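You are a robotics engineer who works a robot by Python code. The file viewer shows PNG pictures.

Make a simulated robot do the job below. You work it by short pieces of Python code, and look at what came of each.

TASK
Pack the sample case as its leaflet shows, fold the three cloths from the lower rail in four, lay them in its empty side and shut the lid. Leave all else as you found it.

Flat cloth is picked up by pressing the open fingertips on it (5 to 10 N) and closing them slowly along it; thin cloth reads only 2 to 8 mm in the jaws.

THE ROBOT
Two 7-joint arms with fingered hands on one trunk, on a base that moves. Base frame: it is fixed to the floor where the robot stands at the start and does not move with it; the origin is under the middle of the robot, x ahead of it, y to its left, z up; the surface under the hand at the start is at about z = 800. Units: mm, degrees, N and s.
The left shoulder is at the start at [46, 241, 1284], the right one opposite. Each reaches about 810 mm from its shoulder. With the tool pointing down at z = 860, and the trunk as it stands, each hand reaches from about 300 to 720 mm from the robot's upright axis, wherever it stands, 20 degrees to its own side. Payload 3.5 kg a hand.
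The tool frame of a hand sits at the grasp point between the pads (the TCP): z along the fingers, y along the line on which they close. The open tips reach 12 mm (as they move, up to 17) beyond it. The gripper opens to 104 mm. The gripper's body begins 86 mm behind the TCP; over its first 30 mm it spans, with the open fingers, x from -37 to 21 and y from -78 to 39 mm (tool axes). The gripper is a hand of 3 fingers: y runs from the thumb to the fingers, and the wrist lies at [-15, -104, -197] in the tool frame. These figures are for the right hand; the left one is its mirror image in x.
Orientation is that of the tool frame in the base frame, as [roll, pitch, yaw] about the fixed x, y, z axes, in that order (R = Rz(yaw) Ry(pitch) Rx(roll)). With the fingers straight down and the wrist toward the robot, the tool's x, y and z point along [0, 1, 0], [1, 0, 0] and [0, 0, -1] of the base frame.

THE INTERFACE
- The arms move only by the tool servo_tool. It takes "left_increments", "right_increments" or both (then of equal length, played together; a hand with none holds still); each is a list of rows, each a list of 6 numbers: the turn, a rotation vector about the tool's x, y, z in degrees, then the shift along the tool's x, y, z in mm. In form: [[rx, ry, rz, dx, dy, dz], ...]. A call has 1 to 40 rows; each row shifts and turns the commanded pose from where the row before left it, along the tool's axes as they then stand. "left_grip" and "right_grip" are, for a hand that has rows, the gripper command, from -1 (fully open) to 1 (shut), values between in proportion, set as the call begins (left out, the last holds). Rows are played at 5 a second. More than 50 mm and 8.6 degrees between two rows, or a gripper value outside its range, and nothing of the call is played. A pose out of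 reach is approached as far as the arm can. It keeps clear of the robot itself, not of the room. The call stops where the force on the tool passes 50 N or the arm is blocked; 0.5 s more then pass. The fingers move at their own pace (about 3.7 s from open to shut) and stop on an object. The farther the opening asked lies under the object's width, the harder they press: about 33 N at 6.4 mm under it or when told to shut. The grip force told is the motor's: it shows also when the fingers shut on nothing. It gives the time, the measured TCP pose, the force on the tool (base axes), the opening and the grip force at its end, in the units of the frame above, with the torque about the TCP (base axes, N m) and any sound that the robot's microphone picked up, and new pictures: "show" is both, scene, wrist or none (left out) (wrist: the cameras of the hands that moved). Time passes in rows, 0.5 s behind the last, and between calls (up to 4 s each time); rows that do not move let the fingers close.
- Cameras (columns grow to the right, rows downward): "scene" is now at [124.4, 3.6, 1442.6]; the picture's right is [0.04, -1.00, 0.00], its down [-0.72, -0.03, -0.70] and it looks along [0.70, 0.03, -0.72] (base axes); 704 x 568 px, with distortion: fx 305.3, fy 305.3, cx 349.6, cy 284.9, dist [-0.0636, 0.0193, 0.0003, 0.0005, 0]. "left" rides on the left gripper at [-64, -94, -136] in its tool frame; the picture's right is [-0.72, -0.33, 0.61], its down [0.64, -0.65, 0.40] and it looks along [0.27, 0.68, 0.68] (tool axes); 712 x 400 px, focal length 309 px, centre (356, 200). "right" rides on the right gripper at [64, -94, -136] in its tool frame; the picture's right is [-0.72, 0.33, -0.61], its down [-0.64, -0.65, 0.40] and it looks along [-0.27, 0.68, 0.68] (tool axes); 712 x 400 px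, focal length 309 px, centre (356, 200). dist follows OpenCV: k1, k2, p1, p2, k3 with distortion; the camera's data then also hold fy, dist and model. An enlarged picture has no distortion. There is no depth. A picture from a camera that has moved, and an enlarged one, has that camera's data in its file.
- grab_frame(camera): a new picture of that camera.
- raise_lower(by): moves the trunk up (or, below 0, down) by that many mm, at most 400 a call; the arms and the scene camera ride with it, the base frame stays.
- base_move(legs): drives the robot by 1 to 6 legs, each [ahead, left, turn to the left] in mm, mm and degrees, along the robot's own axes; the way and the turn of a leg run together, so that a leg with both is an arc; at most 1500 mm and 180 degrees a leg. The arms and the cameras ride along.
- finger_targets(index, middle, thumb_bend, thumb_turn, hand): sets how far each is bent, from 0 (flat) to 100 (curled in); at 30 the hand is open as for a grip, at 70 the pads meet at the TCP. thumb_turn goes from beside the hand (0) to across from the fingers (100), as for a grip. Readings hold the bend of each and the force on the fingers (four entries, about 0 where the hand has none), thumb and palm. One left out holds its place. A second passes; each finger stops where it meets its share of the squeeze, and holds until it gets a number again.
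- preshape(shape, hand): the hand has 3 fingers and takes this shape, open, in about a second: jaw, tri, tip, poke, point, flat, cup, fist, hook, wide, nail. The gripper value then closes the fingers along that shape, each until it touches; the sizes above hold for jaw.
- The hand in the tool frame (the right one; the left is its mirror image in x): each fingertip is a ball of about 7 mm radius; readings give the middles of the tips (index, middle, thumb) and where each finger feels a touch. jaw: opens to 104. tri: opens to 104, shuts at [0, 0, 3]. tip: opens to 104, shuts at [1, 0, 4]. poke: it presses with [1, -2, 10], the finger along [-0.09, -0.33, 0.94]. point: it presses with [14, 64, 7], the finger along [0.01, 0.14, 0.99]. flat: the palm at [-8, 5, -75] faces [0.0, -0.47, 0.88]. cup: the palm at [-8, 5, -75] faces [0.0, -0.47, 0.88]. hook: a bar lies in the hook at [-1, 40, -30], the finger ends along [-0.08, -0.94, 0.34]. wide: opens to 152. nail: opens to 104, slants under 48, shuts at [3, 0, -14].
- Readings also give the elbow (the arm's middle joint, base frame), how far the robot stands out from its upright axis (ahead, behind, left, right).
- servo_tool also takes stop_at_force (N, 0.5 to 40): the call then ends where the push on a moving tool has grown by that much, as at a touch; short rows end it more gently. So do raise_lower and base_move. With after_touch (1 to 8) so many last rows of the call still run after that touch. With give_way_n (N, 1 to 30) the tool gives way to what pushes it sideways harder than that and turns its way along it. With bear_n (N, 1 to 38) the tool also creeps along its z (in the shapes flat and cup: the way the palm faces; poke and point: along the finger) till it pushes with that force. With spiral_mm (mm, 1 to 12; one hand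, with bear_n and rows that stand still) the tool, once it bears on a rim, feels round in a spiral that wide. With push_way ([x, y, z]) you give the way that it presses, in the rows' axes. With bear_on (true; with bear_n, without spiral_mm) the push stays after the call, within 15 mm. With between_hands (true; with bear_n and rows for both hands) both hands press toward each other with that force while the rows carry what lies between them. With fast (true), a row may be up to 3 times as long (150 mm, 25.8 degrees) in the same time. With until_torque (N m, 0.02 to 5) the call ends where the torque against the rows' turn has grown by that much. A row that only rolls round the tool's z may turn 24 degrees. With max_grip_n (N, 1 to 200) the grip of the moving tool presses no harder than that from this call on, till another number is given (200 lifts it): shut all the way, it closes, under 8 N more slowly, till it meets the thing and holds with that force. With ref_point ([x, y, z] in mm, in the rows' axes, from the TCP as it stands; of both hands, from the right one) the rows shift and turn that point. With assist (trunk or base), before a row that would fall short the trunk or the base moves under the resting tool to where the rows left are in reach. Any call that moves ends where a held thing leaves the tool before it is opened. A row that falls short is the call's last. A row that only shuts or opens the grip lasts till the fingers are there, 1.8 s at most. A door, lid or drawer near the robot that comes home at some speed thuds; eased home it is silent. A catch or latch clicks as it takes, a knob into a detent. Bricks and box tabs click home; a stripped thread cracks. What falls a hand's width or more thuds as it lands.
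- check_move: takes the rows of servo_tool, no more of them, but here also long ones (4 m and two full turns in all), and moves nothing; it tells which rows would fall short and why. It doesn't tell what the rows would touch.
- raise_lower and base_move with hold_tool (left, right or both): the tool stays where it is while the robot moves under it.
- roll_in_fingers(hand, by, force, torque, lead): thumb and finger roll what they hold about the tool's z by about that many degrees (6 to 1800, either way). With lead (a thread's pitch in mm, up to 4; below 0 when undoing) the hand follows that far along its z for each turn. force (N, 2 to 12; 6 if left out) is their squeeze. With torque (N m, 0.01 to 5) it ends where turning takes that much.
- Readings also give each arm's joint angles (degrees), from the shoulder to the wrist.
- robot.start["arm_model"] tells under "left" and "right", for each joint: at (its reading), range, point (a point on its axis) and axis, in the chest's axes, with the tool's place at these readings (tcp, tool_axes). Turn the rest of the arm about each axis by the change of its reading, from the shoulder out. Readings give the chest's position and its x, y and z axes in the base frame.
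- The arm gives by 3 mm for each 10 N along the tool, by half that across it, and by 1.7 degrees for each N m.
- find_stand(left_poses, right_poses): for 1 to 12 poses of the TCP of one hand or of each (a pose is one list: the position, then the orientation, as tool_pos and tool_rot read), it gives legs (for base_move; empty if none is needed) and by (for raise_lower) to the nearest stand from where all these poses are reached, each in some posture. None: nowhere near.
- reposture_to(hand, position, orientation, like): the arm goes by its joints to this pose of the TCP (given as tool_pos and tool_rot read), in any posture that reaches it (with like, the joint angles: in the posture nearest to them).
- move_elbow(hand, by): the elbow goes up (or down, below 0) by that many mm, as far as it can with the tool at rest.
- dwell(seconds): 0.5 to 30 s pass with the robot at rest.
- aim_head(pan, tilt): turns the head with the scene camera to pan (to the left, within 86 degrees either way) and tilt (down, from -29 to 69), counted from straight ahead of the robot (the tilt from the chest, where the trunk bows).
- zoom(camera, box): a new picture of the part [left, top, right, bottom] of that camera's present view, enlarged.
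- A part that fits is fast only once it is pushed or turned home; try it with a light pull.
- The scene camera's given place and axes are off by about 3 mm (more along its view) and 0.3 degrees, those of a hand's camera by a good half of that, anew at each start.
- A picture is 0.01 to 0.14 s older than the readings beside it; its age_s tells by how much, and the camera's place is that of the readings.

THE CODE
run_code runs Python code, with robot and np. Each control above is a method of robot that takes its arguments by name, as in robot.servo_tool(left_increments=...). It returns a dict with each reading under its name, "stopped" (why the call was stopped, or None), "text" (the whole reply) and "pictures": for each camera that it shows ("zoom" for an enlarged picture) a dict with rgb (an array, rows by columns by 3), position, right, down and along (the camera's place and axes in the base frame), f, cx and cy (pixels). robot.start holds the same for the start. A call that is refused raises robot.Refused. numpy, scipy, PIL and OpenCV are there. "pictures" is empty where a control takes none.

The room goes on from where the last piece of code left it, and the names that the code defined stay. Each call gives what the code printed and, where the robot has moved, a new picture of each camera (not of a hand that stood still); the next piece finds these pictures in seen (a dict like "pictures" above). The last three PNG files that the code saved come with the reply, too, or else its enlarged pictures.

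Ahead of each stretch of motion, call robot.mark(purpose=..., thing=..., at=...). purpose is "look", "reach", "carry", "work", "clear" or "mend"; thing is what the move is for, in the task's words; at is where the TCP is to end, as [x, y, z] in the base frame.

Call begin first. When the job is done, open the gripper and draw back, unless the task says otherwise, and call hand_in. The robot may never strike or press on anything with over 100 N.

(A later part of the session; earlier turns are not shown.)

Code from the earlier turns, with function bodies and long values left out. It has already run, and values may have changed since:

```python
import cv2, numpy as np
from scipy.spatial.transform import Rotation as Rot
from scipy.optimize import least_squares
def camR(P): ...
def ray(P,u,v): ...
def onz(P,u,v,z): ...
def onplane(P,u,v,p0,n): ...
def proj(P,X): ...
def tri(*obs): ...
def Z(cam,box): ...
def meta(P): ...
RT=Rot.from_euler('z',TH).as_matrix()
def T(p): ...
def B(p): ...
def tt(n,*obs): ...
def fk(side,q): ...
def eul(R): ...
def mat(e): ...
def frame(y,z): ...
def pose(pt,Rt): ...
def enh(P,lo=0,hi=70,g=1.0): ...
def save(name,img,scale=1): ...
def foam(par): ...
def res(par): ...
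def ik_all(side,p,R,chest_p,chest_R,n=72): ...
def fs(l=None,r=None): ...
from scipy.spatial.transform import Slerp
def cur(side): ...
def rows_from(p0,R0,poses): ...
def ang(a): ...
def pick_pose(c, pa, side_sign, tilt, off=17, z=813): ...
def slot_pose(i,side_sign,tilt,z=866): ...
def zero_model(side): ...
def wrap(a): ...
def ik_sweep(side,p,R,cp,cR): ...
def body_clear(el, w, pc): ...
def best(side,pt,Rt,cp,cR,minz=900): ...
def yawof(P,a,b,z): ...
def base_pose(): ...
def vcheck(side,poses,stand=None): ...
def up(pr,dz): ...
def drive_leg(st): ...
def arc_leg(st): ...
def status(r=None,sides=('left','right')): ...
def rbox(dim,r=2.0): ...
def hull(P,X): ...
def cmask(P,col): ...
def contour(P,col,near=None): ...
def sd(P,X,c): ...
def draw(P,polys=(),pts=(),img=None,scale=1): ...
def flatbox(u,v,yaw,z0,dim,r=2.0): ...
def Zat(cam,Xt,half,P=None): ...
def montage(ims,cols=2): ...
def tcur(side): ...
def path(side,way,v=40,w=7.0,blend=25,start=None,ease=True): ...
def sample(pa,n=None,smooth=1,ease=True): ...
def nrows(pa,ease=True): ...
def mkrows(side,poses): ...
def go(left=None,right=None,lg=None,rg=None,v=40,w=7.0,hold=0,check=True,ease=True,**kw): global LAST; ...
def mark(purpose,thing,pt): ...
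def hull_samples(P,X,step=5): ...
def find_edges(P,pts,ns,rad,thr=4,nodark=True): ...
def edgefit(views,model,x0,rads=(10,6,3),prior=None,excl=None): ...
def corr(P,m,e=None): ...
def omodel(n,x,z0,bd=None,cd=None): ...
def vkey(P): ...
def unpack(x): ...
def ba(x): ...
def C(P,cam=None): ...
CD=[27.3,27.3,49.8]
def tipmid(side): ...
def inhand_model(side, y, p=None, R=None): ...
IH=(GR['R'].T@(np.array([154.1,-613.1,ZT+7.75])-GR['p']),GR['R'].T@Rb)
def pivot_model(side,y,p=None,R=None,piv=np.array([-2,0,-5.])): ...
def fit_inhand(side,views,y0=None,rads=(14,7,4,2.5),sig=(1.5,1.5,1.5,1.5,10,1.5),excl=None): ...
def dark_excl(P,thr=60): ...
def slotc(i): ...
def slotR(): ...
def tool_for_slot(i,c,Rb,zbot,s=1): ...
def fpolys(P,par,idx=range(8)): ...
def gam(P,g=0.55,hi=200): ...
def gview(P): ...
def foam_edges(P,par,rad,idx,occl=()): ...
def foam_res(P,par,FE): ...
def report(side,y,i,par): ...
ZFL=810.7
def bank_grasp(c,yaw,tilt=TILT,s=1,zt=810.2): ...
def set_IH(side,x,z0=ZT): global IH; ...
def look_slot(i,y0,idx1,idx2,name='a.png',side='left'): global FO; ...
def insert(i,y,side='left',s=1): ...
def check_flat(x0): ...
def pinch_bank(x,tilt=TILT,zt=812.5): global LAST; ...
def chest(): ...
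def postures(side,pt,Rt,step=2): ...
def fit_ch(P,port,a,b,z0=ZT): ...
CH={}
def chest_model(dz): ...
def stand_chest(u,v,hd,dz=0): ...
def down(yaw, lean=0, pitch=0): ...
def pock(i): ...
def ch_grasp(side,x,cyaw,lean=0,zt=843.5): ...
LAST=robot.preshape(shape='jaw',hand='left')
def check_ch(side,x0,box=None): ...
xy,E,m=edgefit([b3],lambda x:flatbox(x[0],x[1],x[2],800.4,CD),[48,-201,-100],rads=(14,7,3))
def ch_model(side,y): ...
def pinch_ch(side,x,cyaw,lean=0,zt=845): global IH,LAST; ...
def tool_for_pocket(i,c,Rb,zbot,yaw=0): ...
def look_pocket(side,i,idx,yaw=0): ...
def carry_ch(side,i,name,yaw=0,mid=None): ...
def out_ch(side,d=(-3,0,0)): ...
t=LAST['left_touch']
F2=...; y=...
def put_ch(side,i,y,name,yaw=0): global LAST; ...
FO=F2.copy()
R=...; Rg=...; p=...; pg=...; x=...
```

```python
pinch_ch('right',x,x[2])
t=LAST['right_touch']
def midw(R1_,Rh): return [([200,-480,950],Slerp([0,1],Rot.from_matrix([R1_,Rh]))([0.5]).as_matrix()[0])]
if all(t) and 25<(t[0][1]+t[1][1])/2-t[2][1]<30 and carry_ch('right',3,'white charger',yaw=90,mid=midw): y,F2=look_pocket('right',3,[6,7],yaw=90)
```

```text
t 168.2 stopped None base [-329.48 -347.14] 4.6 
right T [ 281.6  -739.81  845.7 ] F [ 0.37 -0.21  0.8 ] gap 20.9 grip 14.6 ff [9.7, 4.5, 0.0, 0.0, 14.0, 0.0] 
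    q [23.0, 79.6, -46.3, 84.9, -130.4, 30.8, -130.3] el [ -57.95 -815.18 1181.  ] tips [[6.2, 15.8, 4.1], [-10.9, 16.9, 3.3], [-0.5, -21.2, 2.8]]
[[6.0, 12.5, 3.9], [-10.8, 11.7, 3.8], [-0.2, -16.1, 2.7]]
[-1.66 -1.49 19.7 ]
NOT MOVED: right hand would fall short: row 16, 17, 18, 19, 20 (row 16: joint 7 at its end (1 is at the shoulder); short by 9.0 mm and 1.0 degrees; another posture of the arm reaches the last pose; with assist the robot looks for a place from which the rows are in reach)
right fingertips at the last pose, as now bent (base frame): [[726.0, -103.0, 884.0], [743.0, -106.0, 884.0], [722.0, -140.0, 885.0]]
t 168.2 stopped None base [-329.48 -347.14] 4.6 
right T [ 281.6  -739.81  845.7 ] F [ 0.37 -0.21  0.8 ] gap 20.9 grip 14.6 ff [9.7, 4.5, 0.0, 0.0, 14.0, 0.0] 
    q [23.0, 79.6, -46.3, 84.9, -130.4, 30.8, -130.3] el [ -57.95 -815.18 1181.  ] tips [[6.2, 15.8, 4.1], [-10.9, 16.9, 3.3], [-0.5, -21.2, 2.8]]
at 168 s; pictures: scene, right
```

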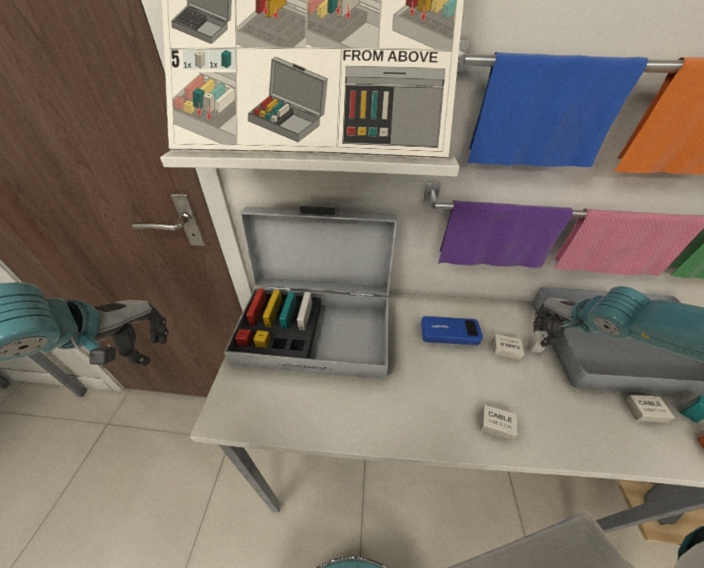

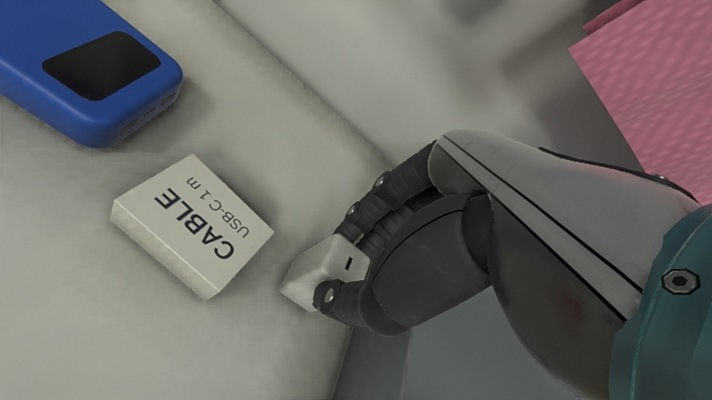

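```python
ph,Rh=tool_for_pocket(3,*IH,845,90);p1,R1_=tcur('right');pb=ph+[0,0,-35]
SL=Slerp([0,1],Rot.from_matrix([R1_,Rh]))
def tryway(side,way):
    pa=path(side,way);ps=sample(pa)
    if len(ps)>40: ps=sample(pa,40)
    return robot.check_move(**{side+'_increments':mkrows(side,ps)})['text'].split('\n')[0][:110]
for f in (0.0,0.25,0.75,1.0):
  for mp in ([200,-480,950],[200,-600,950],[120,-450,940]):
    print(f,mp,tryway('right',[(p1+[0,0,70],R1_),(mp,SL(f).as_matrix()),(ph+[-15,0,45],Rh),(ph,Rh),(pb,Rh)]))
postures('right',pb,Rh,step=4)
```

```text
0.0 [200, -480, 950] right hand would fall short: row 21, 22, 23, 24 (row 21: joint 7 at its end (1 is at the shoulder); short by 1
0.0 [200, -600, 950] right hand would fall short: row 19, 20, 21, 22 (row 19: joint 7 at its end (1 is at the shoulder); short by 2
0.0 [120, -450, 940] right hand would fall short: row 23, 24, 25, 26 (row 23: joint 7 at its end (1 is at the shoulder); short by 1
0.25 [200, -480, 950] right hand would fall short: row 18, 19, 20, 21 (row 18: joint 7 at its end (1 is at the shoulder); short by 1
0.25 [200, -600, 950] right hand would fall short: row 16, 17, 18, 19 (row 16: joint 7 at its end (1 is at the shoulder); short by 3
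0.25 [120, -450, 940] right hand would fall short: row 20, 21, 22, 23 (row 20: joint 7 at its end (1 is at the shoulder); short by 1
0.75 [200, -480, 950] right hand would fall short: row 10, 11, 12, 13, 16, 17, 18, 19, 20, 21, 22 (row 10: joint 3, 7 at its end (1 
0.75 [200, -600, 950] right hand would fall short: row 7, 8, 9, 10, 11, 12, 13, 16, 17, 18, 19, 20, 21, 22, 23, 24, 25, 26 (row 7: j
0.75 [120, -450, 940] right hand would fall short: row 18, 19, 20, 21, 22 (row 18: joint 7 at its end (1 is at the shoulder); short 
1.0 [200, -480, 950] right hand would fall short: row 8, 9, 10, 11, 12, 13, 14, 15, 16, 18, 19, 20, 21, 22, 23, 24, 25 (row 8: join
1.0 [200, -600, 950] right hand would fall short: row 7, 8, 9, 10, 11, 12, 13, 14, 15, 16, 17, 19, 20, 21, 22, 23, 24, 25, 26, 27, 
1.0 [120, -450, 940] right hand would fall short: row 19, 20, 21, 22, 23, 24, 25, 26 (row 19: joint 2, 5 at its end (1 is at the sh
wrist [ 223.9  -273.67 1051.48]
0 -132 [  92    6 -135   54  160  -25  -63] [  89 -461 1209] 172
0 -116 [  87   10 -119   54  133  -29  -49] [  90 -480 1186] 178
0 -100 [  80   13 -104   54  113  -36  -41] [  86 -492 1160] 179
0 -84 [ 73  13 -88  54  96 -43 -38] [  78 -499 1132] 175
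0 -68 [ 66  12 -72  54  82 -51 -39] [  65 -498 1105] 164
0 -52 [ 59   9 -56  54  69 -58 -41] [  49 -490 1081] 148
0 -36 [ 54   4 -41  54  57 -65 -45] [  30 -476 1063] 129
0 -20 [ 50  -2 -27  54  45 -71 -50] [  12 -456 1050] 109
0 -4 [ 48  -8 -12  54  33 -75 -56] [  -6 -433 1045] 91
0 12 [ 47 -15   2  54  20 -79 -63] [ -22 -408 1048] 79
0 28 [ 48 -22  17  54   8 -81 -71] [ -34 -383 1058] 74
1 -132 [  92    6 -135   54  -20   25  117] [  89 -461 1209] 172
1 -116 [  87   10 -119   54  -47   29  131] [  90 -480 1186] 178
1 -100 [  80   13 -104   54  -67   36  139] [  86 -492 1160] 179
1 -84 [ 73  13 -88  54 -84  43 142] [  78 -499 1132] 175
1 -68 [ 66  12 -72  54 -98  51 141] [  65 -498 1105] 164
1 -52 [  59    9  -56   54 -111   58  139] [  49 -490 1081] 148
1 -36 [  54    4  -41   54 -123   65  135] [  30 -476 1063] 129
1 -20 [  50   -2  -27   54 -135   71  130] [  12 -456 1050] 109
1 -4 [  48   -8  -12   54 -147   75  124] [  -6 -433 1045] 91
1 12 [  47  -15    2   54 -160   79  117] [ -22 -408 1048] 79
at 168 s; pictures: scene
```

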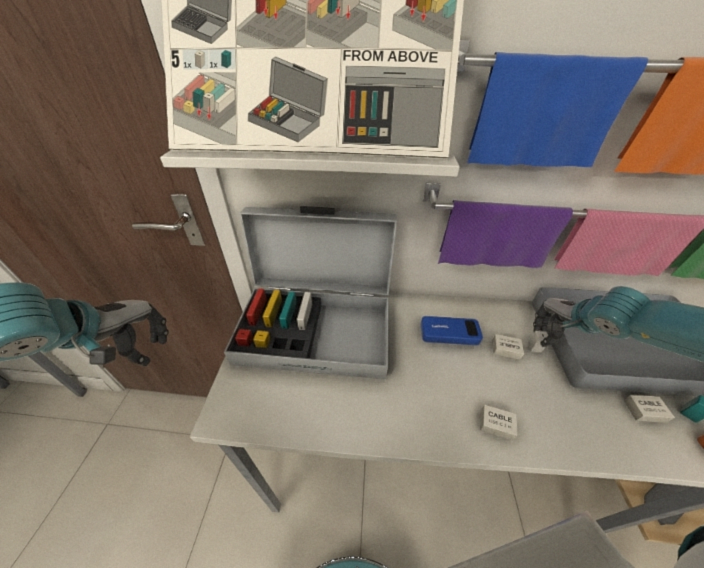

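```python
def nearest_q(side,pt,Rt,q0,fam=None):
    Q,mar,el,w=ik_sweep(side,B(pt),RT@Rt,*chest());d=np.abs(Q-q0).sum(2)+1e4*(mar<5)
    if fam is not None: d[[i for i in range(4) if i!=fam]]=1e9
    i,j=np.unravel_index(np.argmin(d),d.shape);return Q[i,j]
def sim_joint(side,qa,qb,n=11):
    cp,cR=chest();sx=1 if side=='right' else -1
    for t in np.linspace(0,1,n):
        p,R,pts=fk(side,qa*(1-t)+qb*t);W=lambda x:np.round(T(cR@x+cp)).astype(int)
        print(round(t,1),'tcp',W(p),'tip',W(p+R@[0,0,45]),'cam',W(p+R@[64*sx,-94,-136]),'wrist',W(pts[5]),'el',W(pts[3]))
A=np.array([215,-690,955.]);Bp=np.array([150,-330,965.])
qa=nearest_q('right',A,R1_,np.array(LAST['right_joint angles']));qb=nearest_q('right',Bp,Rh,np.array([60,45,-80,90,70,-40,-20]),0);print(qa,qb);sim_joint('right',qa,qb)
```

```text
[  25.53  101.96  -48.48  117.4  -134.45   39.76 -107.21] [ 74.97  52.41 -79.8  107.91  87.13 -52.05 -18.25]
0.0 tcp [ 215 -690  955] tip [ 215 -690  910] cam [ 125 -620 1091] wrist [ 109 -698 1152] el [ -91 -835 1292]
0.1 tcp [ 201 -594  955] tip [ 197 -570  917] cam [ 145 -591 1123] wrist [ 115 -685 1140] el [ -84 -835 1267]
0.2 tcp [ 208 -514  993] tip [ 207 -474  972] cam [ 176 -586 1152] wrist [ 123 -668 1130] el [ -74 -831 1244]
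0.3 tcp [ 235 -465 1046] tip [ 242 -420 1045] cam [ 210 -597 1161] wrist [ 131 -647 1123] el [ -61 -824 1223]
0.4 tcp [ 273 -447 1087] tip [ 293 -409 1101] cam [ 236 -610 1144] wrist [ 139 -623 1119] el [ -46 -814 1205]
0.5 tcp [ 312 -445 1099] tip [ 345 -420 1116] cam [ 247 -610 1109] wrist [ 147 -595 1118] el [ -29 -800 1190]
0.6 tcp [ 337 -443 1079] tip [ 380 -431 1088] cam [ 237 -589 1068] wrist [ 155 -566 1121] el [ -11 -784 1179]
0.7 tcp [ 336 -428 1038] tip [ 380 -425 1030] cam [ 209 -552 1040] wrist [ 160 -534 1126] el [   8 -765 1173]
0.8 tcp [ 302 -399  993] tip [ 339 -398  967] cam [ 167 -505 1035] wrist [ 164 -502 1136] el [  27 -744 1170]
0.9 tcp [ 237 -362  965] tip [ 257 -362  925] cam [ 122 -461 1057] wrist [ 165 -469 1148] el [  45 -721 1172]
1.0 tcp [ 150 -330  965] tip [ 150 -330  920] cam [  84 -423 1101] wrist [ 163 -435 1162] el [  62 -696 1179]
at 168 s; pictures: none, as the robot has not moved
```

```python
def fkT(side,q):
    cp,cR=chest();p,R,pts=fk(side,q);return T(cR@p+cp),RT.T@cR@R
for qa,qb in [(np.array([10,85,-35,108,-128,15,-135.]),np.array([66,50,-80,100,80,-18,-5.])),(np.array([5,90,-35,112,-128,18,-130.]),np.array([60,55,-75,108,80,-22,-10.]))]:
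    sim_joint('right',qa,qb);print(eul(fkT('right',qa)[1]),eul(fkT('right',qb)[1]))
```

```text
0.0 tcp [ 232 -570  907] tip [ 236 -557  864] cam [ 110 -586 1035] wrist [ 127 -678 1073] el [ -70 -826 1206]
0.1 tcp [ 226 -514  929] tip [ 225 -483  896] cam [ 138 -565 1074] wrist [ 131 -665 1064] el [ -65 -821 1189]
0.2 tcp [ 237 -472  962] tip [ 236 -430  947] cam [ 177 -567 1100] wrist [ 135 -648 1057] el [ -58 -813 1173]
0.3 tcp [ 258 -446  995] tip [ 267 -402  997] cam [ 216 -582 1101] wrist [ 141 -628 1052] el [ -48 -804 1159]
0.4 tcp [ 285 -432 1014] tip [ 306 -394 1027] cam [ 244 -593 1075] wrist [ 147 -605 1049] el [ -37 -792 1147]
0.5 tcp [ 308 -422 1014] tip [ 341 -395 1029] cam [ 252 -589 1033] wrist [ 153 -580 1049] el [ -23 -778 1139]
0.6 tcp [ 320 -407 1000] tip [ 361 -389 1005] cam [ 239 -564  992] wrist [ 159 -553 1052] el [  -8 -762 1133]
0.7 tcp [ 315 -381  977] tip [ 357 -369  968] cam [ 208 -522  967] wrist [ 164 -526 1058] el [   7 -746 1131]
0.8 tcp [ 292 -345  958] tip [ 327 -334  932] cam [ 167 -471  969] wrist [ 169 -497 1066] el [  23 -728 1132]
0.9 tcp [ 253 -304  950] tip [ 274 -289  913] cam [ 130 -422  998] wrist [ 171 -469 1077] el [  39 -709 1136]
1.0 tcp [ 205 -263  960] tip [ 207 -243  920] cam [ 106 -380 1048] wrist [ 173 -442 1089] el [  54 -690 1145]
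[169.12 -13.81 113.83] [154.15  -6.18 160.6 ]
0.0 tcp [ 193 -588  890] tip [ 191 -578  846] cam [  88 -592 1032] wrist [ 107 -682 1074] el [ -72 -830 1230]
0.1 tcp [ 187 -528  912] tip [ 181 -500  878] cam [ 117 -570 1069] wrist [ 110 -671 1067] el [ -71 -828 1212]
0.2 tcp [ 198 -482  948] tip [ 195 -441  931] cam [ 156 -572 1095] wrist [ 113 -656 1060] el [ -66 -823 1195]
0.3 tcp [ 223 -454  983] tip [ 229 -410  983] cam [ 194 -587 1097] wrist [ 118 -638 1056] el [ -60 -816 1179]
0.4 tcp [ 252 -441 1006] tip [ 272 -402 1017] cam [ 220 -602 1074] wrist [ 123 -617 1053] el [ -50 -807 1165]
0.5 tcp [ 278 -434 1010] tip [ 310 -405 1022] cam [ 227 -602 1035] wrist [ 128 -594 1053] el [ -39 -796 1153]
0.6 tcp [ 291 -423  996] tip [ 332 -404 1000] cam [ 213 -582  995] wrist [ 133 -570 1056] el [ -26 -782 1144]
0.7 tcp [ 286 -401  973] tip [ 329 -389  963] cam [ 181 -544  970] wrist [ 138 -544 1061] el [ -11 -768 1138]
0.8 tcp [ 262 -368  953] tip [ 297 -357  926] cam [ 141 -496  970] wrist [ 142 -517 1068] el [   4 -751 1135]
0.9 tcp [ 220 -328  944] tip [ 240 -314  906] cam [ 102 -449  997] wrist [ 145 -490 1078] el [  20 -734 1135]
1.0 tcp [ 166 -287  954] tip [ 168 -269  913] cam [  75 -409 1045] wrist [ 146 -463 1090] el [  36 -716 1139]
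[177.48 -13.03 110.53] [156.12  -4.57 165.08]
at 168 s; pictures: none, as the robot has not moved
```

```python
rs=np.random.RandomState(1);cands=[];q0=np.array(LAST['right_joint angles']);cp,cR=chest()
for it in range(250):
    A=np.array([190,-690,950.])+rs.randn(3)*[30,30,10];RA=down(rs.uniform(0,35),rs.uniform(-20,10),rs.uniform(0,25))
    Bp=np.array([120,-400,960.])+rs.randn(3)*[30,40,10];RB=down(rs.uniform(50,90),rs.uniform(-5,25),rs.uniform(-5,25))
    try: qa=nearest_q('right',A,RA,q0,1);qb=nearest_q('right',Bp,RB,np.array([60,55,-85,100,60,-30,-20]),0)
    except TypeError: continue
    if qa[6]<-165 or qa[6]>0 or qa[4]<-158 or qa[4]>0: continue
    pts=[]
    for t in np.linspace(0,1,11):
        p,R=fkT('right',qa*(1-t)+qb*t);pts.append(p+R@[0,0,45])
    pts=np.array(pts);L=np.linalg.norm(np.diff(pts,axis=0),axis=1).sum()
    cands.append((L+3*max(0,pts[:,0].max()-260)+10*max(0,895-pts[:,2].min()),A,RA,Bp,RB,qa,qb))
cands.sort(key=lambda a:a[0]);cst,A,RA,Bp,RB,qa,qb=cands[0];print(cst,A,eul(RA),Bp,eul(RB),qa,qb);sim_joint('right',qa,qb)
print(tryway('right',[(p1+[0,0,70],R1_),(A,RA)]))
```

```text
639.4400835015233 [ 204.18 -658.37  943.4 ] [168.04  -3.66 105.42] [  95.49 -350.81  958.82] [157.49  18.12 167.46] [ -55.41   68.18   42.2   119.05 -131.63   31.57 -145.9 ] [ 56.58  71.08 -83.55 135.6   14.34 -25.18  31.12]
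0.0 tcp [ 204 -658  943] tip [ 212 -653  900] cam [  73 -636 1061] wrist [  73 -721 1113] el [-166 -849 1182]
0.1 tcp [ 186 -563  957] tip [ 188 -536  920] cam [  82 -593 1097] wrist [  73 -693 1099] el [-154 -843 1164]
0.2 tcp [ 172 -488  993] tip [ 171 -447  973] cam [ 102 -575 1130] wrist [  73 -663 1090] el [-139 -836 1150]
0.3 tcp [ 166 -437 1035] tip [ 167 -392 1035] cam [ 128 -573 1142] wrist [  72 -633 1084] el [-122 -828 1139]
0.4 tcp [ 169 -405 1069] tip [ 176 -364 1084] cam [ 152 -572 1129] wrist [  69 -605 1082] el [-104 -819 1133]
0.5 tcp [ 176 -386 1085] tip [ 195 -351 1107] cam [ 163 -562 1095] wrist [  65 -580 1083] el [ -86 -811 1130]
0.6 tcp [ 181 -370 1081] tip [ 212 -343 1098] cam [ 153 -543 1053] wrist [  59 -557 1085] el [ -67 -803 1132]
0.7 tcp [ 178 -357 1059] tip [ 217 -334 1064] cam [ 121 -520 1018] wrist [  52 -539 1088] el [ -50 -796 1137]
0.8 tcp [ 163 -348 1026] tip [ 201 -328 1014] cam [  73 -498  999] wrist [  44 -526 1092] el [ -34 -789 1145]
0.9 tcp [ 134 -345  991] tip [ 165 -328  963] cam [  21 -481 1003] wrist [  36 -517 1095] el [ -21 -784 1157]
1.0 tcp [  95 -351  959] tip [ 112 -337  919] cam [ -21 -467 1024] wrist [  29 -512 1099] el [  -9 -780 1171]
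every row is in reach
at 168 s; pictures: scene
```

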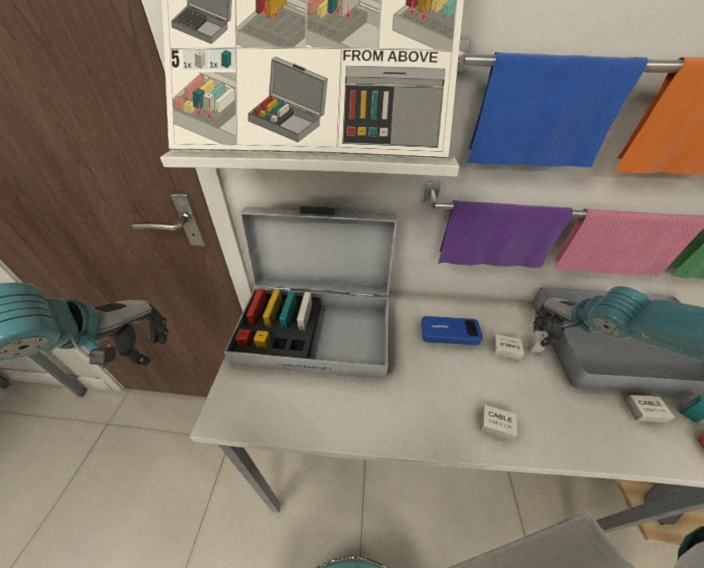

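```python
mark('carry','white charger',ph)
A=np.array([180,-670,945.]);RA=down(12,-8,6)
go(right=[(p1+[0,0,15],R1_,12),(p1+[-5,0,65],R1_,30),(A,RA)]);status(sides=['right'])
qa=np.array(LAST['right_joint angles']);cands=[]
for it in range(200):
    Bp=np.array([100,-360,960.])+rs.randn(3)*[30,40,10];RB=down(rs.uniform(55,95),rs.uniform(-5,25),rs.uniform(-5,25))
    try: qb=nearest_q('right',Bp,RB,np.array([rs.uniform(30,80),65,rs.uniform(-100,-50),120,30,-25,20]),0)
    except TypeError: continue
    pts=np.array([(lambda pr:pr[0]+pr[1]@[0,0,45])(fkT('right',qa*(1-t)+qb*t)) for t in np.linspace(0,1,11)]);L=np.linalg.norm(np.diff(pts,axis=0),axis=1).sum()
    cands.append((L+np.linalg.norm(Bp-ph)*0.7+3*max(0,pts[:,0].max()-240)+10*max(0,895-pts[:,2].min()),Bp,RB,qb))
cands.sort(key=lambda a:a[0]);cst,Bp,RB,qb=cands[0];print(cst,Bp,eul(RB),qb);sim_joint('right',qa,qb)
```

```text
t 170.3 stopped None base [-329.48 -347.14] 4.6 
right T [ 179.29 -670.14  944.4 ] F [ 0.2  -0.36 -0.4 ] gap 20.7 grip 15.0 ff [9.4, 4.5, 0.0, 0.0, 13.9, 0.0] 
    q [38.0, 107.3, -71.5, 119.2, -149.5, 12.7, -103.9] el [-121.16 -841.81 1305.  ] tips [[6.2, 15.8, 4.1], [-10.9, 16.9, 3.3], [-0.5, -21.2, 2.8]]
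582.949134715812 [  86.1  -413.23  966.15] [153.53  19.17 170.81] [ 62.3   86.35 -94.18 135.26  -9.1   -3.76  49.68]
0.0 tcp [ 179 -670  944] tip [ 182 -663  900] cam [  63 -650 1077] wrist [  67 -738 1125] el [-121 -842 1305]
0.1 tcp [ 165 -620  947] tip [ 164 -597  908] cam [  83 -626 1104] wrist [  64 -724 1117] el [-117 -843 1294]
0.2 tcp [ 159 -577  959] tip [ 159 -541  932] cam [ 109 -622 1123] wrist [  61 -709 1110] el [-113 -843 1284]
0.3 tcp [ 160 -543  974] tip [ 165 -501  959] cam [ 133 -631 1126] wrist [  58 -694 1104] el [-108 -843 1274]
0.4 tcp [ 163 -519  986] tip [ 178 -477  982] cam [ 149 -645 1110] wrist [  55 -679 1099] el [-102 -842 1264]
0.5 tcp [ 166 -502  992] tip [ 191 -464  992] cam [ 150 -655 1079] wrist [  51 -663 1096] el [ -96 -840 1255]
0.6 tcp [ 165 -488  990] tip [ 199 -458  989] cam [ 134 -654 1042] wrist [  48 -647 1093] el [ -89 -838 1246]
0.7 tcp [ 157 -473  983] tip [ 195 -451  973] cam [ 101 -639 1010] wrist [  43 -632 1092] el [ -82 -835 1238]
0.8 tcp [ 140 -456  973] tip [ 176 -439  953] cam [  58 -612  993] wrist [  39 -617 1092] el [ -75 -831 1231]
0.9 tcp [ 116 -436  967] tip [ 144 -420  936] cam [  14 -578  997] wrist [  34 -602 1092] el [ -67 -827 1225]
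1.0 tcp [  86 -413  966] tip [ 102 -396  928] cam [ -23 -542 1021] wrist [  29 -588 1094] el [ -58 -823 1219]
at 170 s; pictures: scene, right
```

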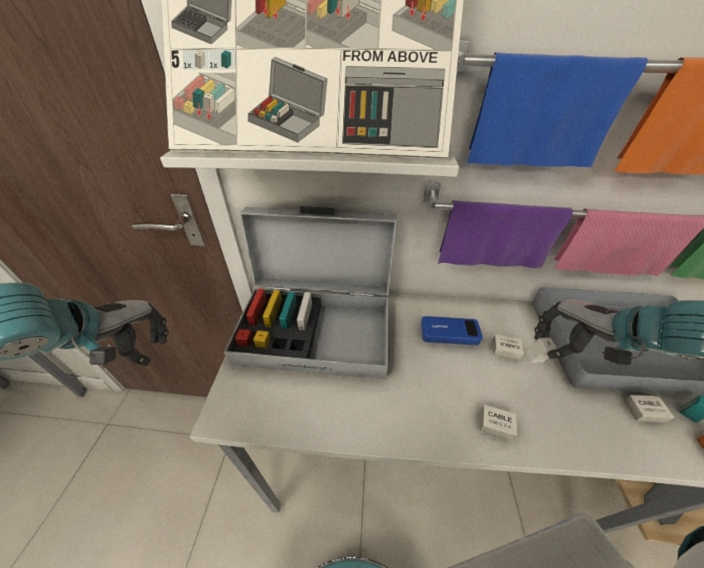

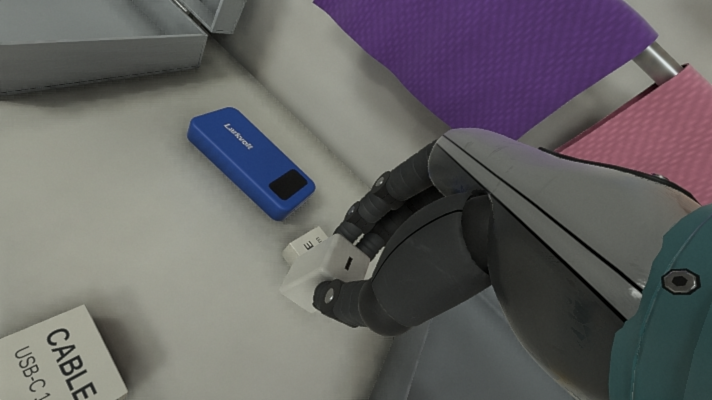

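```python
cands=[]
for it in range(400):
    Bp=np.array([110,-320,960.])+rs.randn(3)*[30,40,10];RB=down(rs.uniform(65,95),rs.uniform(-5,15),rs.uniform(-5,20))
    try: qb=nearest_q('right',Bp,RB,np.array([rs.uniform(40,90),55,rs.uniform(-110,-60),110,60,-25,0]),0)
    except TypeError: continue
    if qb[5]>-20 or qb[4]<40: continue
    pts=np.array([(lambda pr:pr[0]+pr[1]@[0,0,45])(fkT('right',qa*(1-t)+qb*t)) for t in np.linspace(0,1,11)]);L=np.linalg.norm(np.diff(pts,axis=0),axis=1).sum()
    cands.append((L+np.linalg.norm(Bp-ph)*0.7+3*max(0,pts[:,0].max()-240)+10*max(0,895-pts[:,2].min()),Bp,RB,qb,pts))
cands.sort(key=lambda a:a[0]);cst,Bp,RB,qb,pts=cands[0];print(cst,Bp,eul(RB),qb);sim_joint('right',qa,qb)
if pts[:,0].max()<270 and pts[:,2].min()>890:
    ps=pose(Bp,RB);LAST=robot.reposture_to(hand='right',position=ps[:3],orientation=ps[3:],like=[float(a) for a in qb]);status(sides=['right']);print(LAST['right_touch'])
    print(tryway('right',[(ph+[-15,0,45],Rh),(ph,Rh),(pb,Rh)]))
```

```text
766.1625655179049 [  38.71 -323.27  975.47] [160.2    4.38 177.01] [  79.41   66.81 -101.83  136.68   44.49  -21.69   19.75]
0.0 tcp [ 179 -670  944] tip [ 182 -663  900] cam [  63 -650 1077] wrist [  67 -738 1125] el [-121 -842 1305]
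0.1 tcp [ 165 -595  951] tip [ 164 -569  915] cam [  85 -616 1108] wrist [  67 -715 1113] el [-112 -843 1285]
0.2 tcp [ 162 -532  976] tip [ 161 -492  955] cam [ 114 -604 1131] wrist [  67 -689 1104] el [-102 -842 1266]
0.3 tcp [ 168 -485 1006] tip [ 174 -440 1002] cam [ 143 -606 1133] wrist [  67 -662 1098] el [ -90 -838 1249]
0.4 tcp [ 179 -453 1030] tip [ 195 -412 1037] cam [ 162 -608 1114] wrist [  67 -635 1096] el [ -76 -832 1234]
0.5 tcp [ 189 -430 1039] tip [ 216 -396 1050] cam [ 164 -601 1078] wrist [  65 -608 1096] el [ -60 -824 1222]
0.6 tcp [ 190 -409 1034] tip [ 226 -383 1038] cam [ 144 -581 1041] wrist [  62 -581 1098] el [ -44 -814 1212]
0.7 tcp [ 177 -387 1017] tip [ 216 -366 1009] cam [ 106 -549 1015] wrist [  57 -555 1103] el [ -27 -802 1205]
0.8 tcp [ 146 -363  997] tip [ 180 -345  974] cam [  55 -514 1011] wrist [  51 -531 1110] el [ -10 -789 1200]
0.9 tcp [  99 -340  981] tip [ 120 -324  945] cam [   3 -482 1030] wrist [  43 -509 1118] el [   7 -774 1199]
1.0 tcp [  39 -323  975] tip [  43 -308  933] cam [ -39 -454 1066] wrist [  34 -488 1126] el [  23 -758 1201]
Traceback (most recent call last):
  File "code82", line 12, in <module>
    ps=pose(Bp,RB);LAST=robot.reposture_to(hand='right',position=ps[:3],orientation=ps[3:],like=[float(a) for a in qb]);status(sides=['right']);print(LAST['right_touch'])
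                        ~~~~~~~~~~~~~~~~~~^^^^^^^^^^^^^^^^^^^^^^^^^^^^^^^^^^^^^^^^^^^^^^^^^^^^^^^^^^^^^^^^^^^^^^^^^^^^^
Refused: it found no way there; nothing moved
at 170 s; pictures: scene
```

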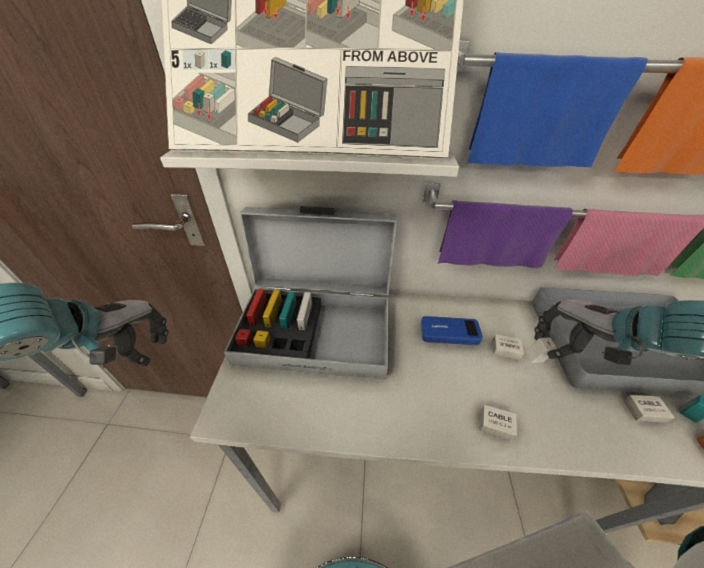

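```python
done=False
for cst,Bp,RB,qb,pts in cands[1:14]:
    if pts[:,0].max()>275 or pts[:,2].min()<890: continue
    ps=pose(Bp,RB)
    try:
        LAST=robot.reposture_to(hand='right',position=ps[:3],orientation=ps[3:],like=[float(a) for a in qb]);done=True;print('ok',Bp,qb);break
    except robot.Refused as e: print('refused',Bp,qb,e)
if done: status(sides=['right']);print(LAST['right_touch']);print(tryway('right',[(ph+[-15,0,45],Rh),(ph,Rh),(pb,Rh)]))
```

```text
refused [  90.3  -321.57  958.25] [ 69.65  64.51 -91.32 129.81  43.32 -24.02   9.91] it found no way there; nothing moved
refused [ 109.62 -394.88  955.39] [ 44.3   77.19 -66.9  132.7   42.36 -23.32  18.02] it found no way there; nothing moved
refused [ 124.91 -330.46  960.24] [ 68.92  65.5  -89.16 125.77  43.15 -22.28  15.6 ] it found no way there; nothing moved
refused [  75.53 -334.24  958.59] [ 58.67  66.82 -79.99 133.49  44.08 -29.06  12.17] it found no way there; nothing moved
refused [ 103.83 -321.07  954.76] [ 78.92  62.78 -99.96 125.53  45.6  -23.2   31.84] it found no way there; nothing moved
refused [  84.99 -296.63  967.1 ] [ 75.12  59.72 -93.5  125.52  58.94 -23.72   7.8 ] it found no way there; nothing moved
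refused [  82.   -326.27  952.51] [ 52.98  63.63 -73.96 132.47  40.75 -33.45  14.27] it found no way there; nothing moved
refused [  70.93 -345.08  953.34] [ 62.84  69.18 -84.5  126.66  79.82 -21.24 -12.15] it found no way there; nothing moved
at 170 s; pictures: scene
```

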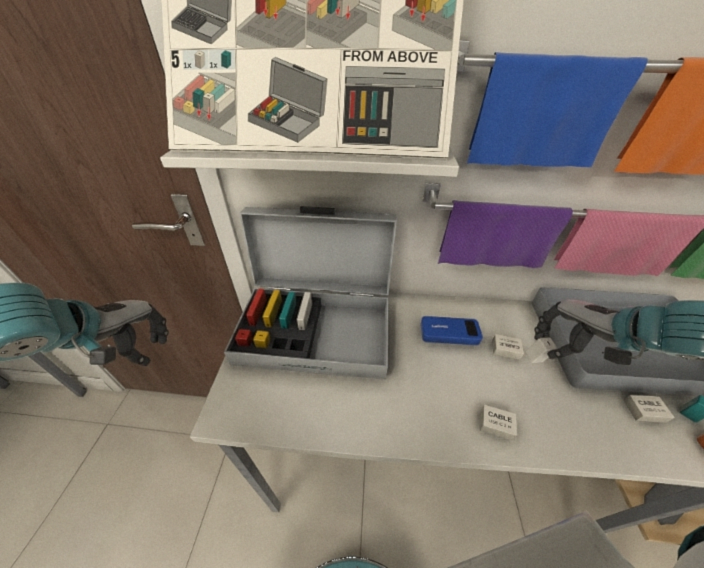

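```python
xt=CH['teal'];gT=ch_grasp('right',xt,xt[2]+90,lean=-10,zt=845);p3=(np.r_[pock(2)[:2],856],down(0,-10))
good=[]
for cst,Bp,RB,qb,pts in cands[:10]:
    ps=[fkT('right',qa*(1-t)+qb*t) for t in np.linspace(0,1,21)[1:]]
    tail=[(ph+[-15,0,45],Rh),(pb,Rh),(ph+[-15,0,45],Rh),up(gT,100),gT,up(gT,100),up(p3,90),p3]
    o=vcheck('right',ps+tail);print(round(cst),Bp,qb,pts[:,0].max().round(),o[:120])
    if o.startswith('every'): good.append((Bp,RB,qb))
```

```text
766 [  38.71 -323.27  975.47] [  79.41   66.81 -101.83  136.68   44.49  -21.69   19.75] 226.0 every row is in reach
775 [  90.3  -321.57  958.25] [ 69.65  64.51 -91.32 129.81  43.32 -24.02   9.91] 254.0 every row is in reach
797 [ 109.62 -394.88  955.39] [ 44.3   77.19 -66.9  132.7   42.36 -23.32  18.02] 261.0 every row is in reach
809 [ 124.91 -330.46  960.24] [ 68.92  65.5  -89.16 125.77  43.15 -22.28  15.6 ] 274.0 every row is in reach
822 [  75.53 -334.24  958.59] [ 58.67  66.82 -79.99 133.49  44.08 -29.06  12.17] 256.0 every row is in reach
823 [ 103.83 -321.07  954.76] [ 78.92  62.78 -99.96 125.53  45.6  -23.2   31.84] 272.0 every row is in reach
852 [ 112.14 -365.31  959.69] [ 77.06  70.94 -96.73 127.64  58.33 -22.8   10.33] 278.0 every row is in reach
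858 [  84.99 -296.63  967.1 ] [ 75.12  59.72 -93.5  125.52  58.94 -23.72   7.8 ] 272.0 every row is in reach
862 [  82.   -326.27  952.51] [ 52.98  63.63 -73.96 132.47  40.75 -33.45  14.27] 264.0 every row is in reach
867 [  70.93 -345.08  953.34] [ 62.84  69.18 -84.5  126.66  79.82 -21.24 -12.15] 270.0 every row is in reach
at 170 s; pictures: scene
```

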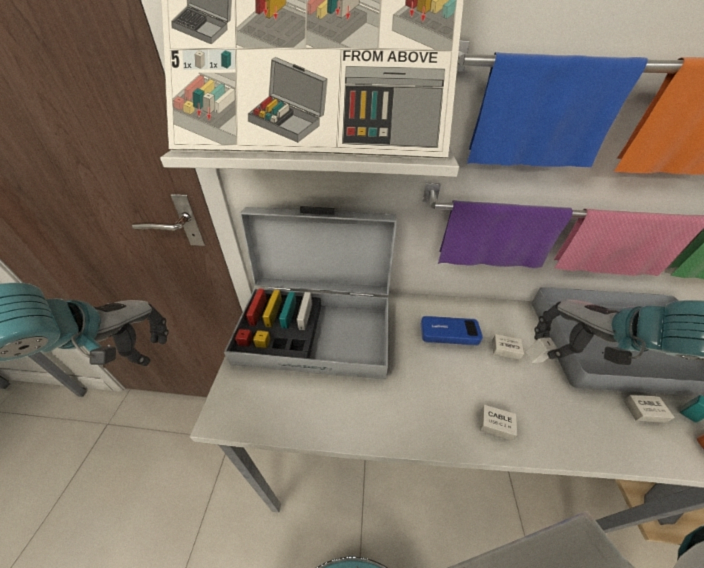

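```python
Bp,RB,qb=good[1]
ps=[fkT('right',qa*(1-t)+qb*t) for t in np.linspace(0,1,41)[1:]]
rows=mkrows('right',ps);print(np.linalg.norm(np.array(rows)[:,:3],axis=1).max(),np.linalg.norm(np.array(rows)[:,3:],axis=1).max())
mark('carry','white charger',ph)
LAST=robot.servo_tool(right_increments=rows);status(sides=['right']);print(LAST['right_touch'])
if not LAST['stopped']:
    r=go(right=[(ph+[-15,-10,50],Rh),(ph+[0,0,22],Rh,20),(ph,Rh,12)],hold=1);status(sides=['right'])
    if r: y,F2=look_pocket('right',3,[6,7],yaw=90)
```

```text
8.236861329694744 19.070026473817347
t 178.8 stopped None base [-329.48 -347.14] 4.6 
right T [  92.04 -322.03  957.4 ] F [ 0.62 -0.76 -1.9 ] gap 20.5 grip 15.6 ff [8.9, 5.3, 0.0, 0.0, 14.4, 0.0] 
    q [47.4, 62.3, -65.5, 129.3, 53.4, -32.4, -5.8] el [   0.85 -753.48 1133.  ] tips [[6.2, 15.8, 4.1], [-10.9, 16.9, 3.3], [-0.5, -21.2, 2.8]]
[[5.8, 12.1, 3.9], [-12.0, 12.4, 4.0], [0.3, -16.4, 3.1]]
t 181.0 stopped None base [-329.48 -347.14] 4.6 
right T [ 211.02 -167.66  889.8 ] F [-0.12  0.07 -0.4 ] gap 20.5 grip 15.1 ff [9.0, 5.4, 0.1, 0.0, 14.3, 0.0] 
    q [68.1, 14.2, -71.0, 60.2, 80.6, -53.7, -33.6] el [  72.32 -506.88 1118.  ] tips [[6.2, 15.8, 4.1], [-10.9, 16.9, 3.3], [-0.5, -21.2, 2.8]]
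foam shift [ 1.26 -1.1   0.08] -0.008657281188444443 scene [ 0.2  -1.3   0.22 -0.01  0.    0.08] 0.16378624604103292 5 7
[ 0.42 -1.12  1.04  0.27 -0.62 -1.29] 0.17788294122613024 [88, 44]
bottom - pocket [-1.03  0.4   8.15] rot [-0.29 -0.92  1.41]
at 181 s; pictures: scene, right, a.png
```

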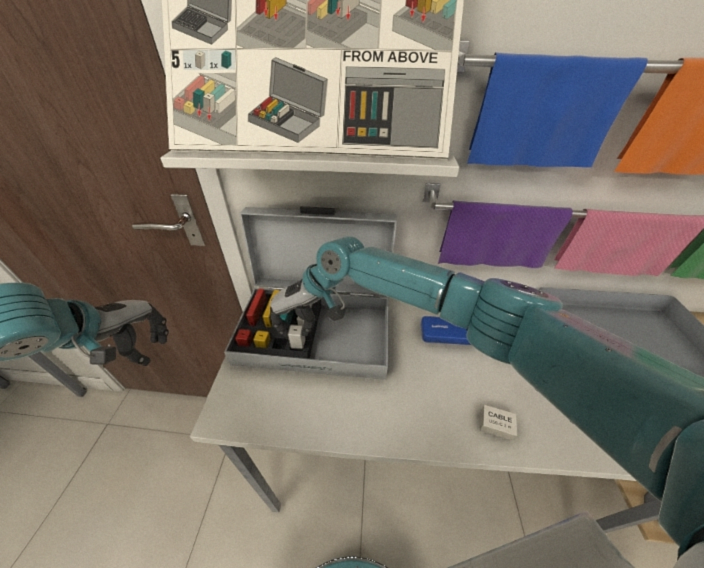

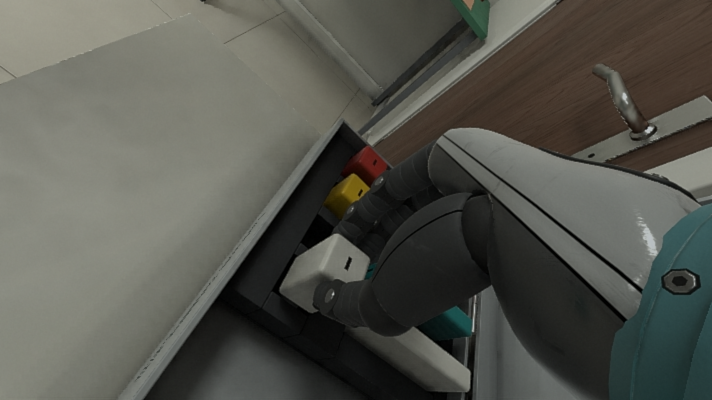

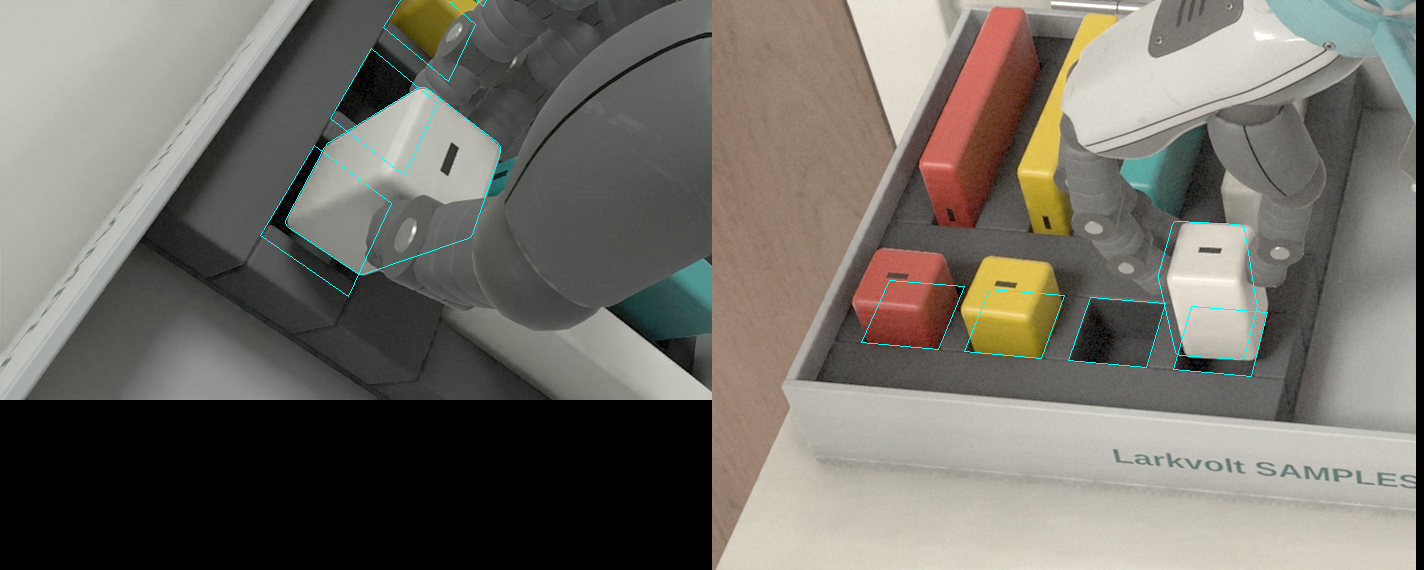

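```python
def joint_pocket(side,i,idxs,yaw=0,cams=('scene','left','right'),name='a.png'):
    V=[C(Zat(c,[*pock(i)[:2],848],50)) for c in cams];ee=np.zeros((len(V),6));y=np.zeros(6)
    for k,P in enumerate(V):
        for rad in (9,5,3):
            FE=foam_edges(corr(P,ee[k]),FO,rad,idxs)
            if FE: ee[k]=least_squares(lambda e:np.r_[foam_res(corr(P,e),FO,FE),e/[1.5,1.5,1.5,.1,.1,.1]*0.4],ee[k],loss='cauchy',f_scale=0.6).x
        print(cams[k],ee[k],len(FE))
    W=[corr(P,e) for P,e in zip(V,ee)];use=[P for P,c in zip(W,cams) if c!=side]
    y,E,m=edgefit(use,lambda y:ch_model(side,y)[0],y,rads=(16,9,5,2.5),prior=lambda y:y/np.array([3,3,3,2,2,2]));print(y,m,[len(e) for e in E])
    _,c,Rb=ch_model(side,y);p,R=tcur(side);Rw=R@Rb
    print('bottom - pocket',p+R@c-Rw[:,2]*CD[2]/2-pock(i),'rot',Rot.from_matrix(Rw@(slotR()@Rot.from_euler('z',yaw,degrees=True).as_matrix()).T).as_rotvec(degrees=True))
    save(name,montage([draw(P,fpolys(P,FO,range(4,8))+[hull(P,ch_model(side,y)[0])[0]],[],img=gam(P)) for P in W]));return y
y=joint_pocket('right',3,[6,7],90)
```

```text
scene [-0.14 -1.02 -0.68  0.04  0.06  0.04] 7
left [-1.59  0.18 -0.83  0.   -0.08 -0.01] 8
right [-1.73  1.03 -2.44  0.01  0.05  0.02] 7
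[ 0.98 -2.86  1.83  1.85 -0.26 -0.74] 0.24706181335449173 [66, 66]
bottom - pocket [-0.68 -3.61  7.49] rot [-1.86 -0.53  0.86]
at 181 s; pictures: a.png
```

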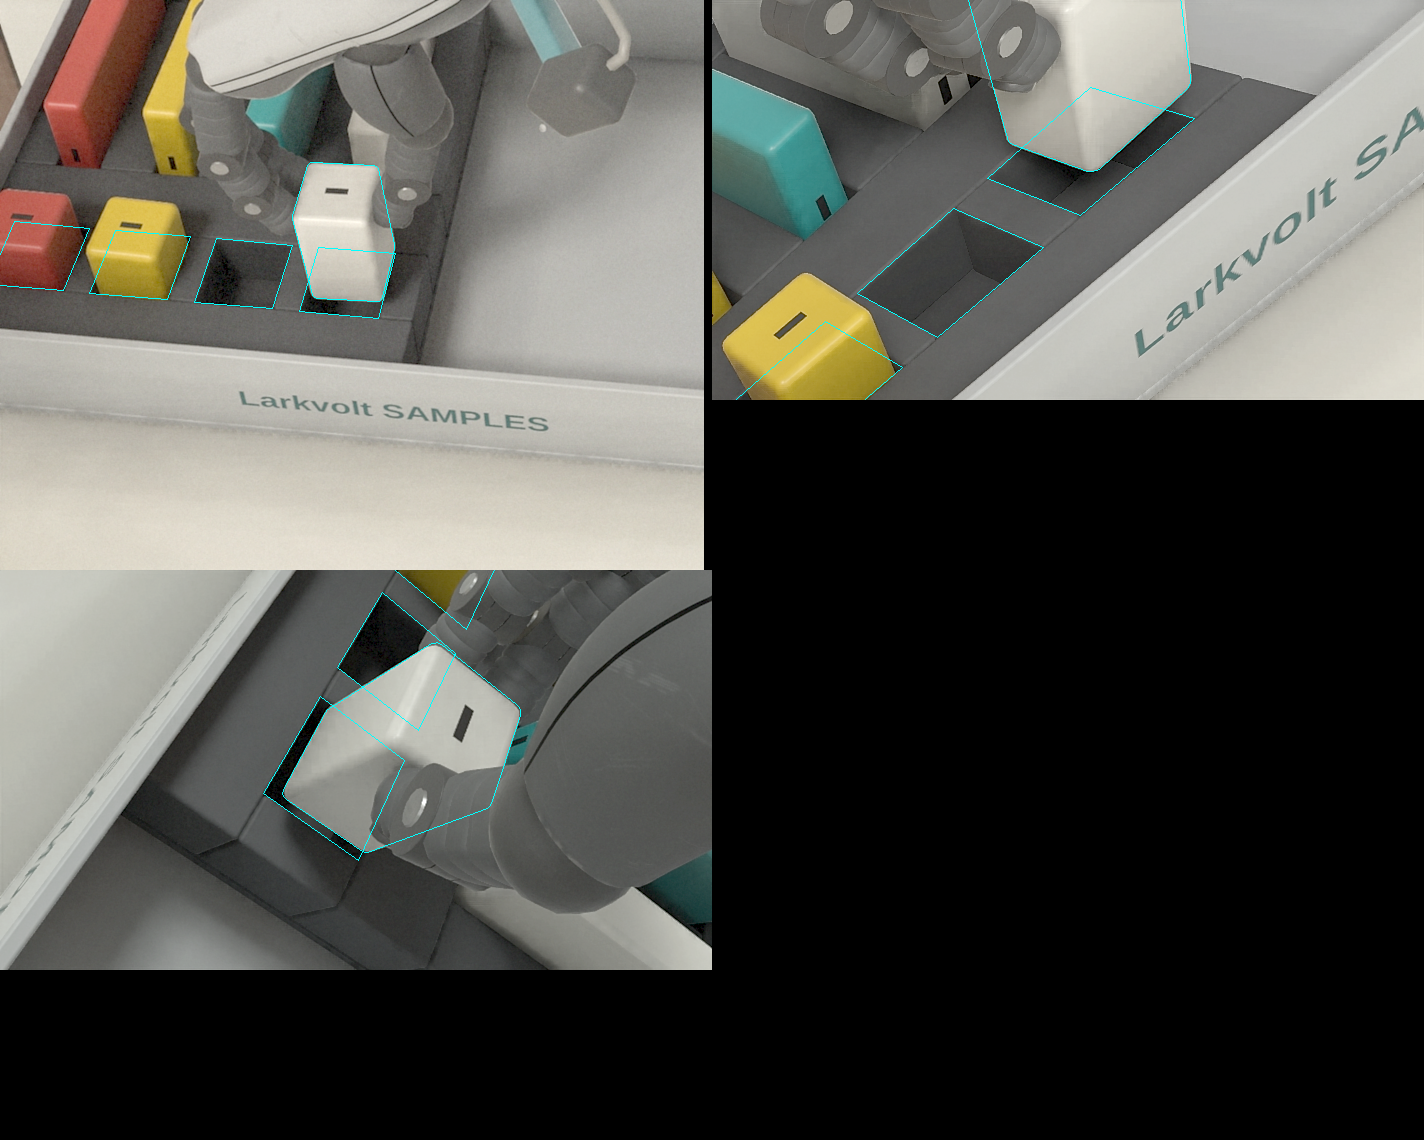

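```python
if put_ch('right',3,y,'white charger',yaw=90):
    out_ch('right',(0,0,0))
    xt=CH['teal'];pg,Rg=ch_grasp('right',xt,xt[2]+90,lean=0,zt=845);mark('reach','teal charger',pg)
    p,R=tcur('right');Rm=Slerp([0,1],Rot.from_matrix([R,Rg]))([0.05,0.55]).as_matrix()
    way=[(p+[-10,-30,35],Rm[0]),([170,-650,950],Rm[1]),(pg+[0,15,85],Rg),(pg+[0,0,42],Rg,15)]
    r=go(right=way,rg=0.05,hold=1,w=8.2,v=46);status(sides=['right'])
    if r: x=check_ch('right',xt)
```

```text
t 183.0 stopped None base [-329.48 -347.14] 4.6 
right T [ 212.22 -165.98  857.1 ] F [ 0.32 -0.43  0.2 ] gap 20.5 grip 14.9 ff [9.0, 5.3, 0.0, 0.1, 14.5, 0.0] 
    q [64.5, 12.3, -69.5, 54.8, 81.9, -49.8, -39.0] el [  62.22 -500.31 1101.  ] tips [[6.2, 15.8, 4.1], [-10.9, 16.9, 3.3], [-0.5, -21.2, 2.8]]
above floor -0.1263253175357022
t 184.3 stopped None base [-329.48 -347.14] 4.6 
right T [ 212.22 -165.98  857.3 ] F [ 0.23 -0.46  0.2 ] gap 29.7 grip 0.0 ff [0.0, 0.0, 0.0, 0.0, 0.1, 0.1] 
    q [64.5, 12.4, -69.5, 54.9, 81.8, -49.8, -39.0] el [  62.49 -501.28 1101.  ] tips [[5.5, 23.6, 3.9], [-11.6, 21.3, 3.9], [-0.6, -24.5, 3.0]]
t 190.4 stopped None base [-329.48 -347.14] 4.6 
right T [  132.57 -1016.65   889.1 ] F [ 0.15 -0.17  0.4 ] gap 48.8 grip 0.1 ff [0.0, 0.0, 0.0, 0.0, 0.0, 0.0] 
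    q [39.0, 103.9, -92.2, 74.9, 67.0, -11.9, 74.4] el [-118.18 -845.14 1283.  ] tips [[6.8, 32.3, 5.5], [-10.9, 31.8, 4.0], [0.3, -32.9, 3.3]]
[  127.61 -1019.42  -136.29   797.93] 0.1137827879200195
[  129.4  -1018.76  -135.06] 0.21205214324345434
at 190 s; pictures: scene, right, a.png
```

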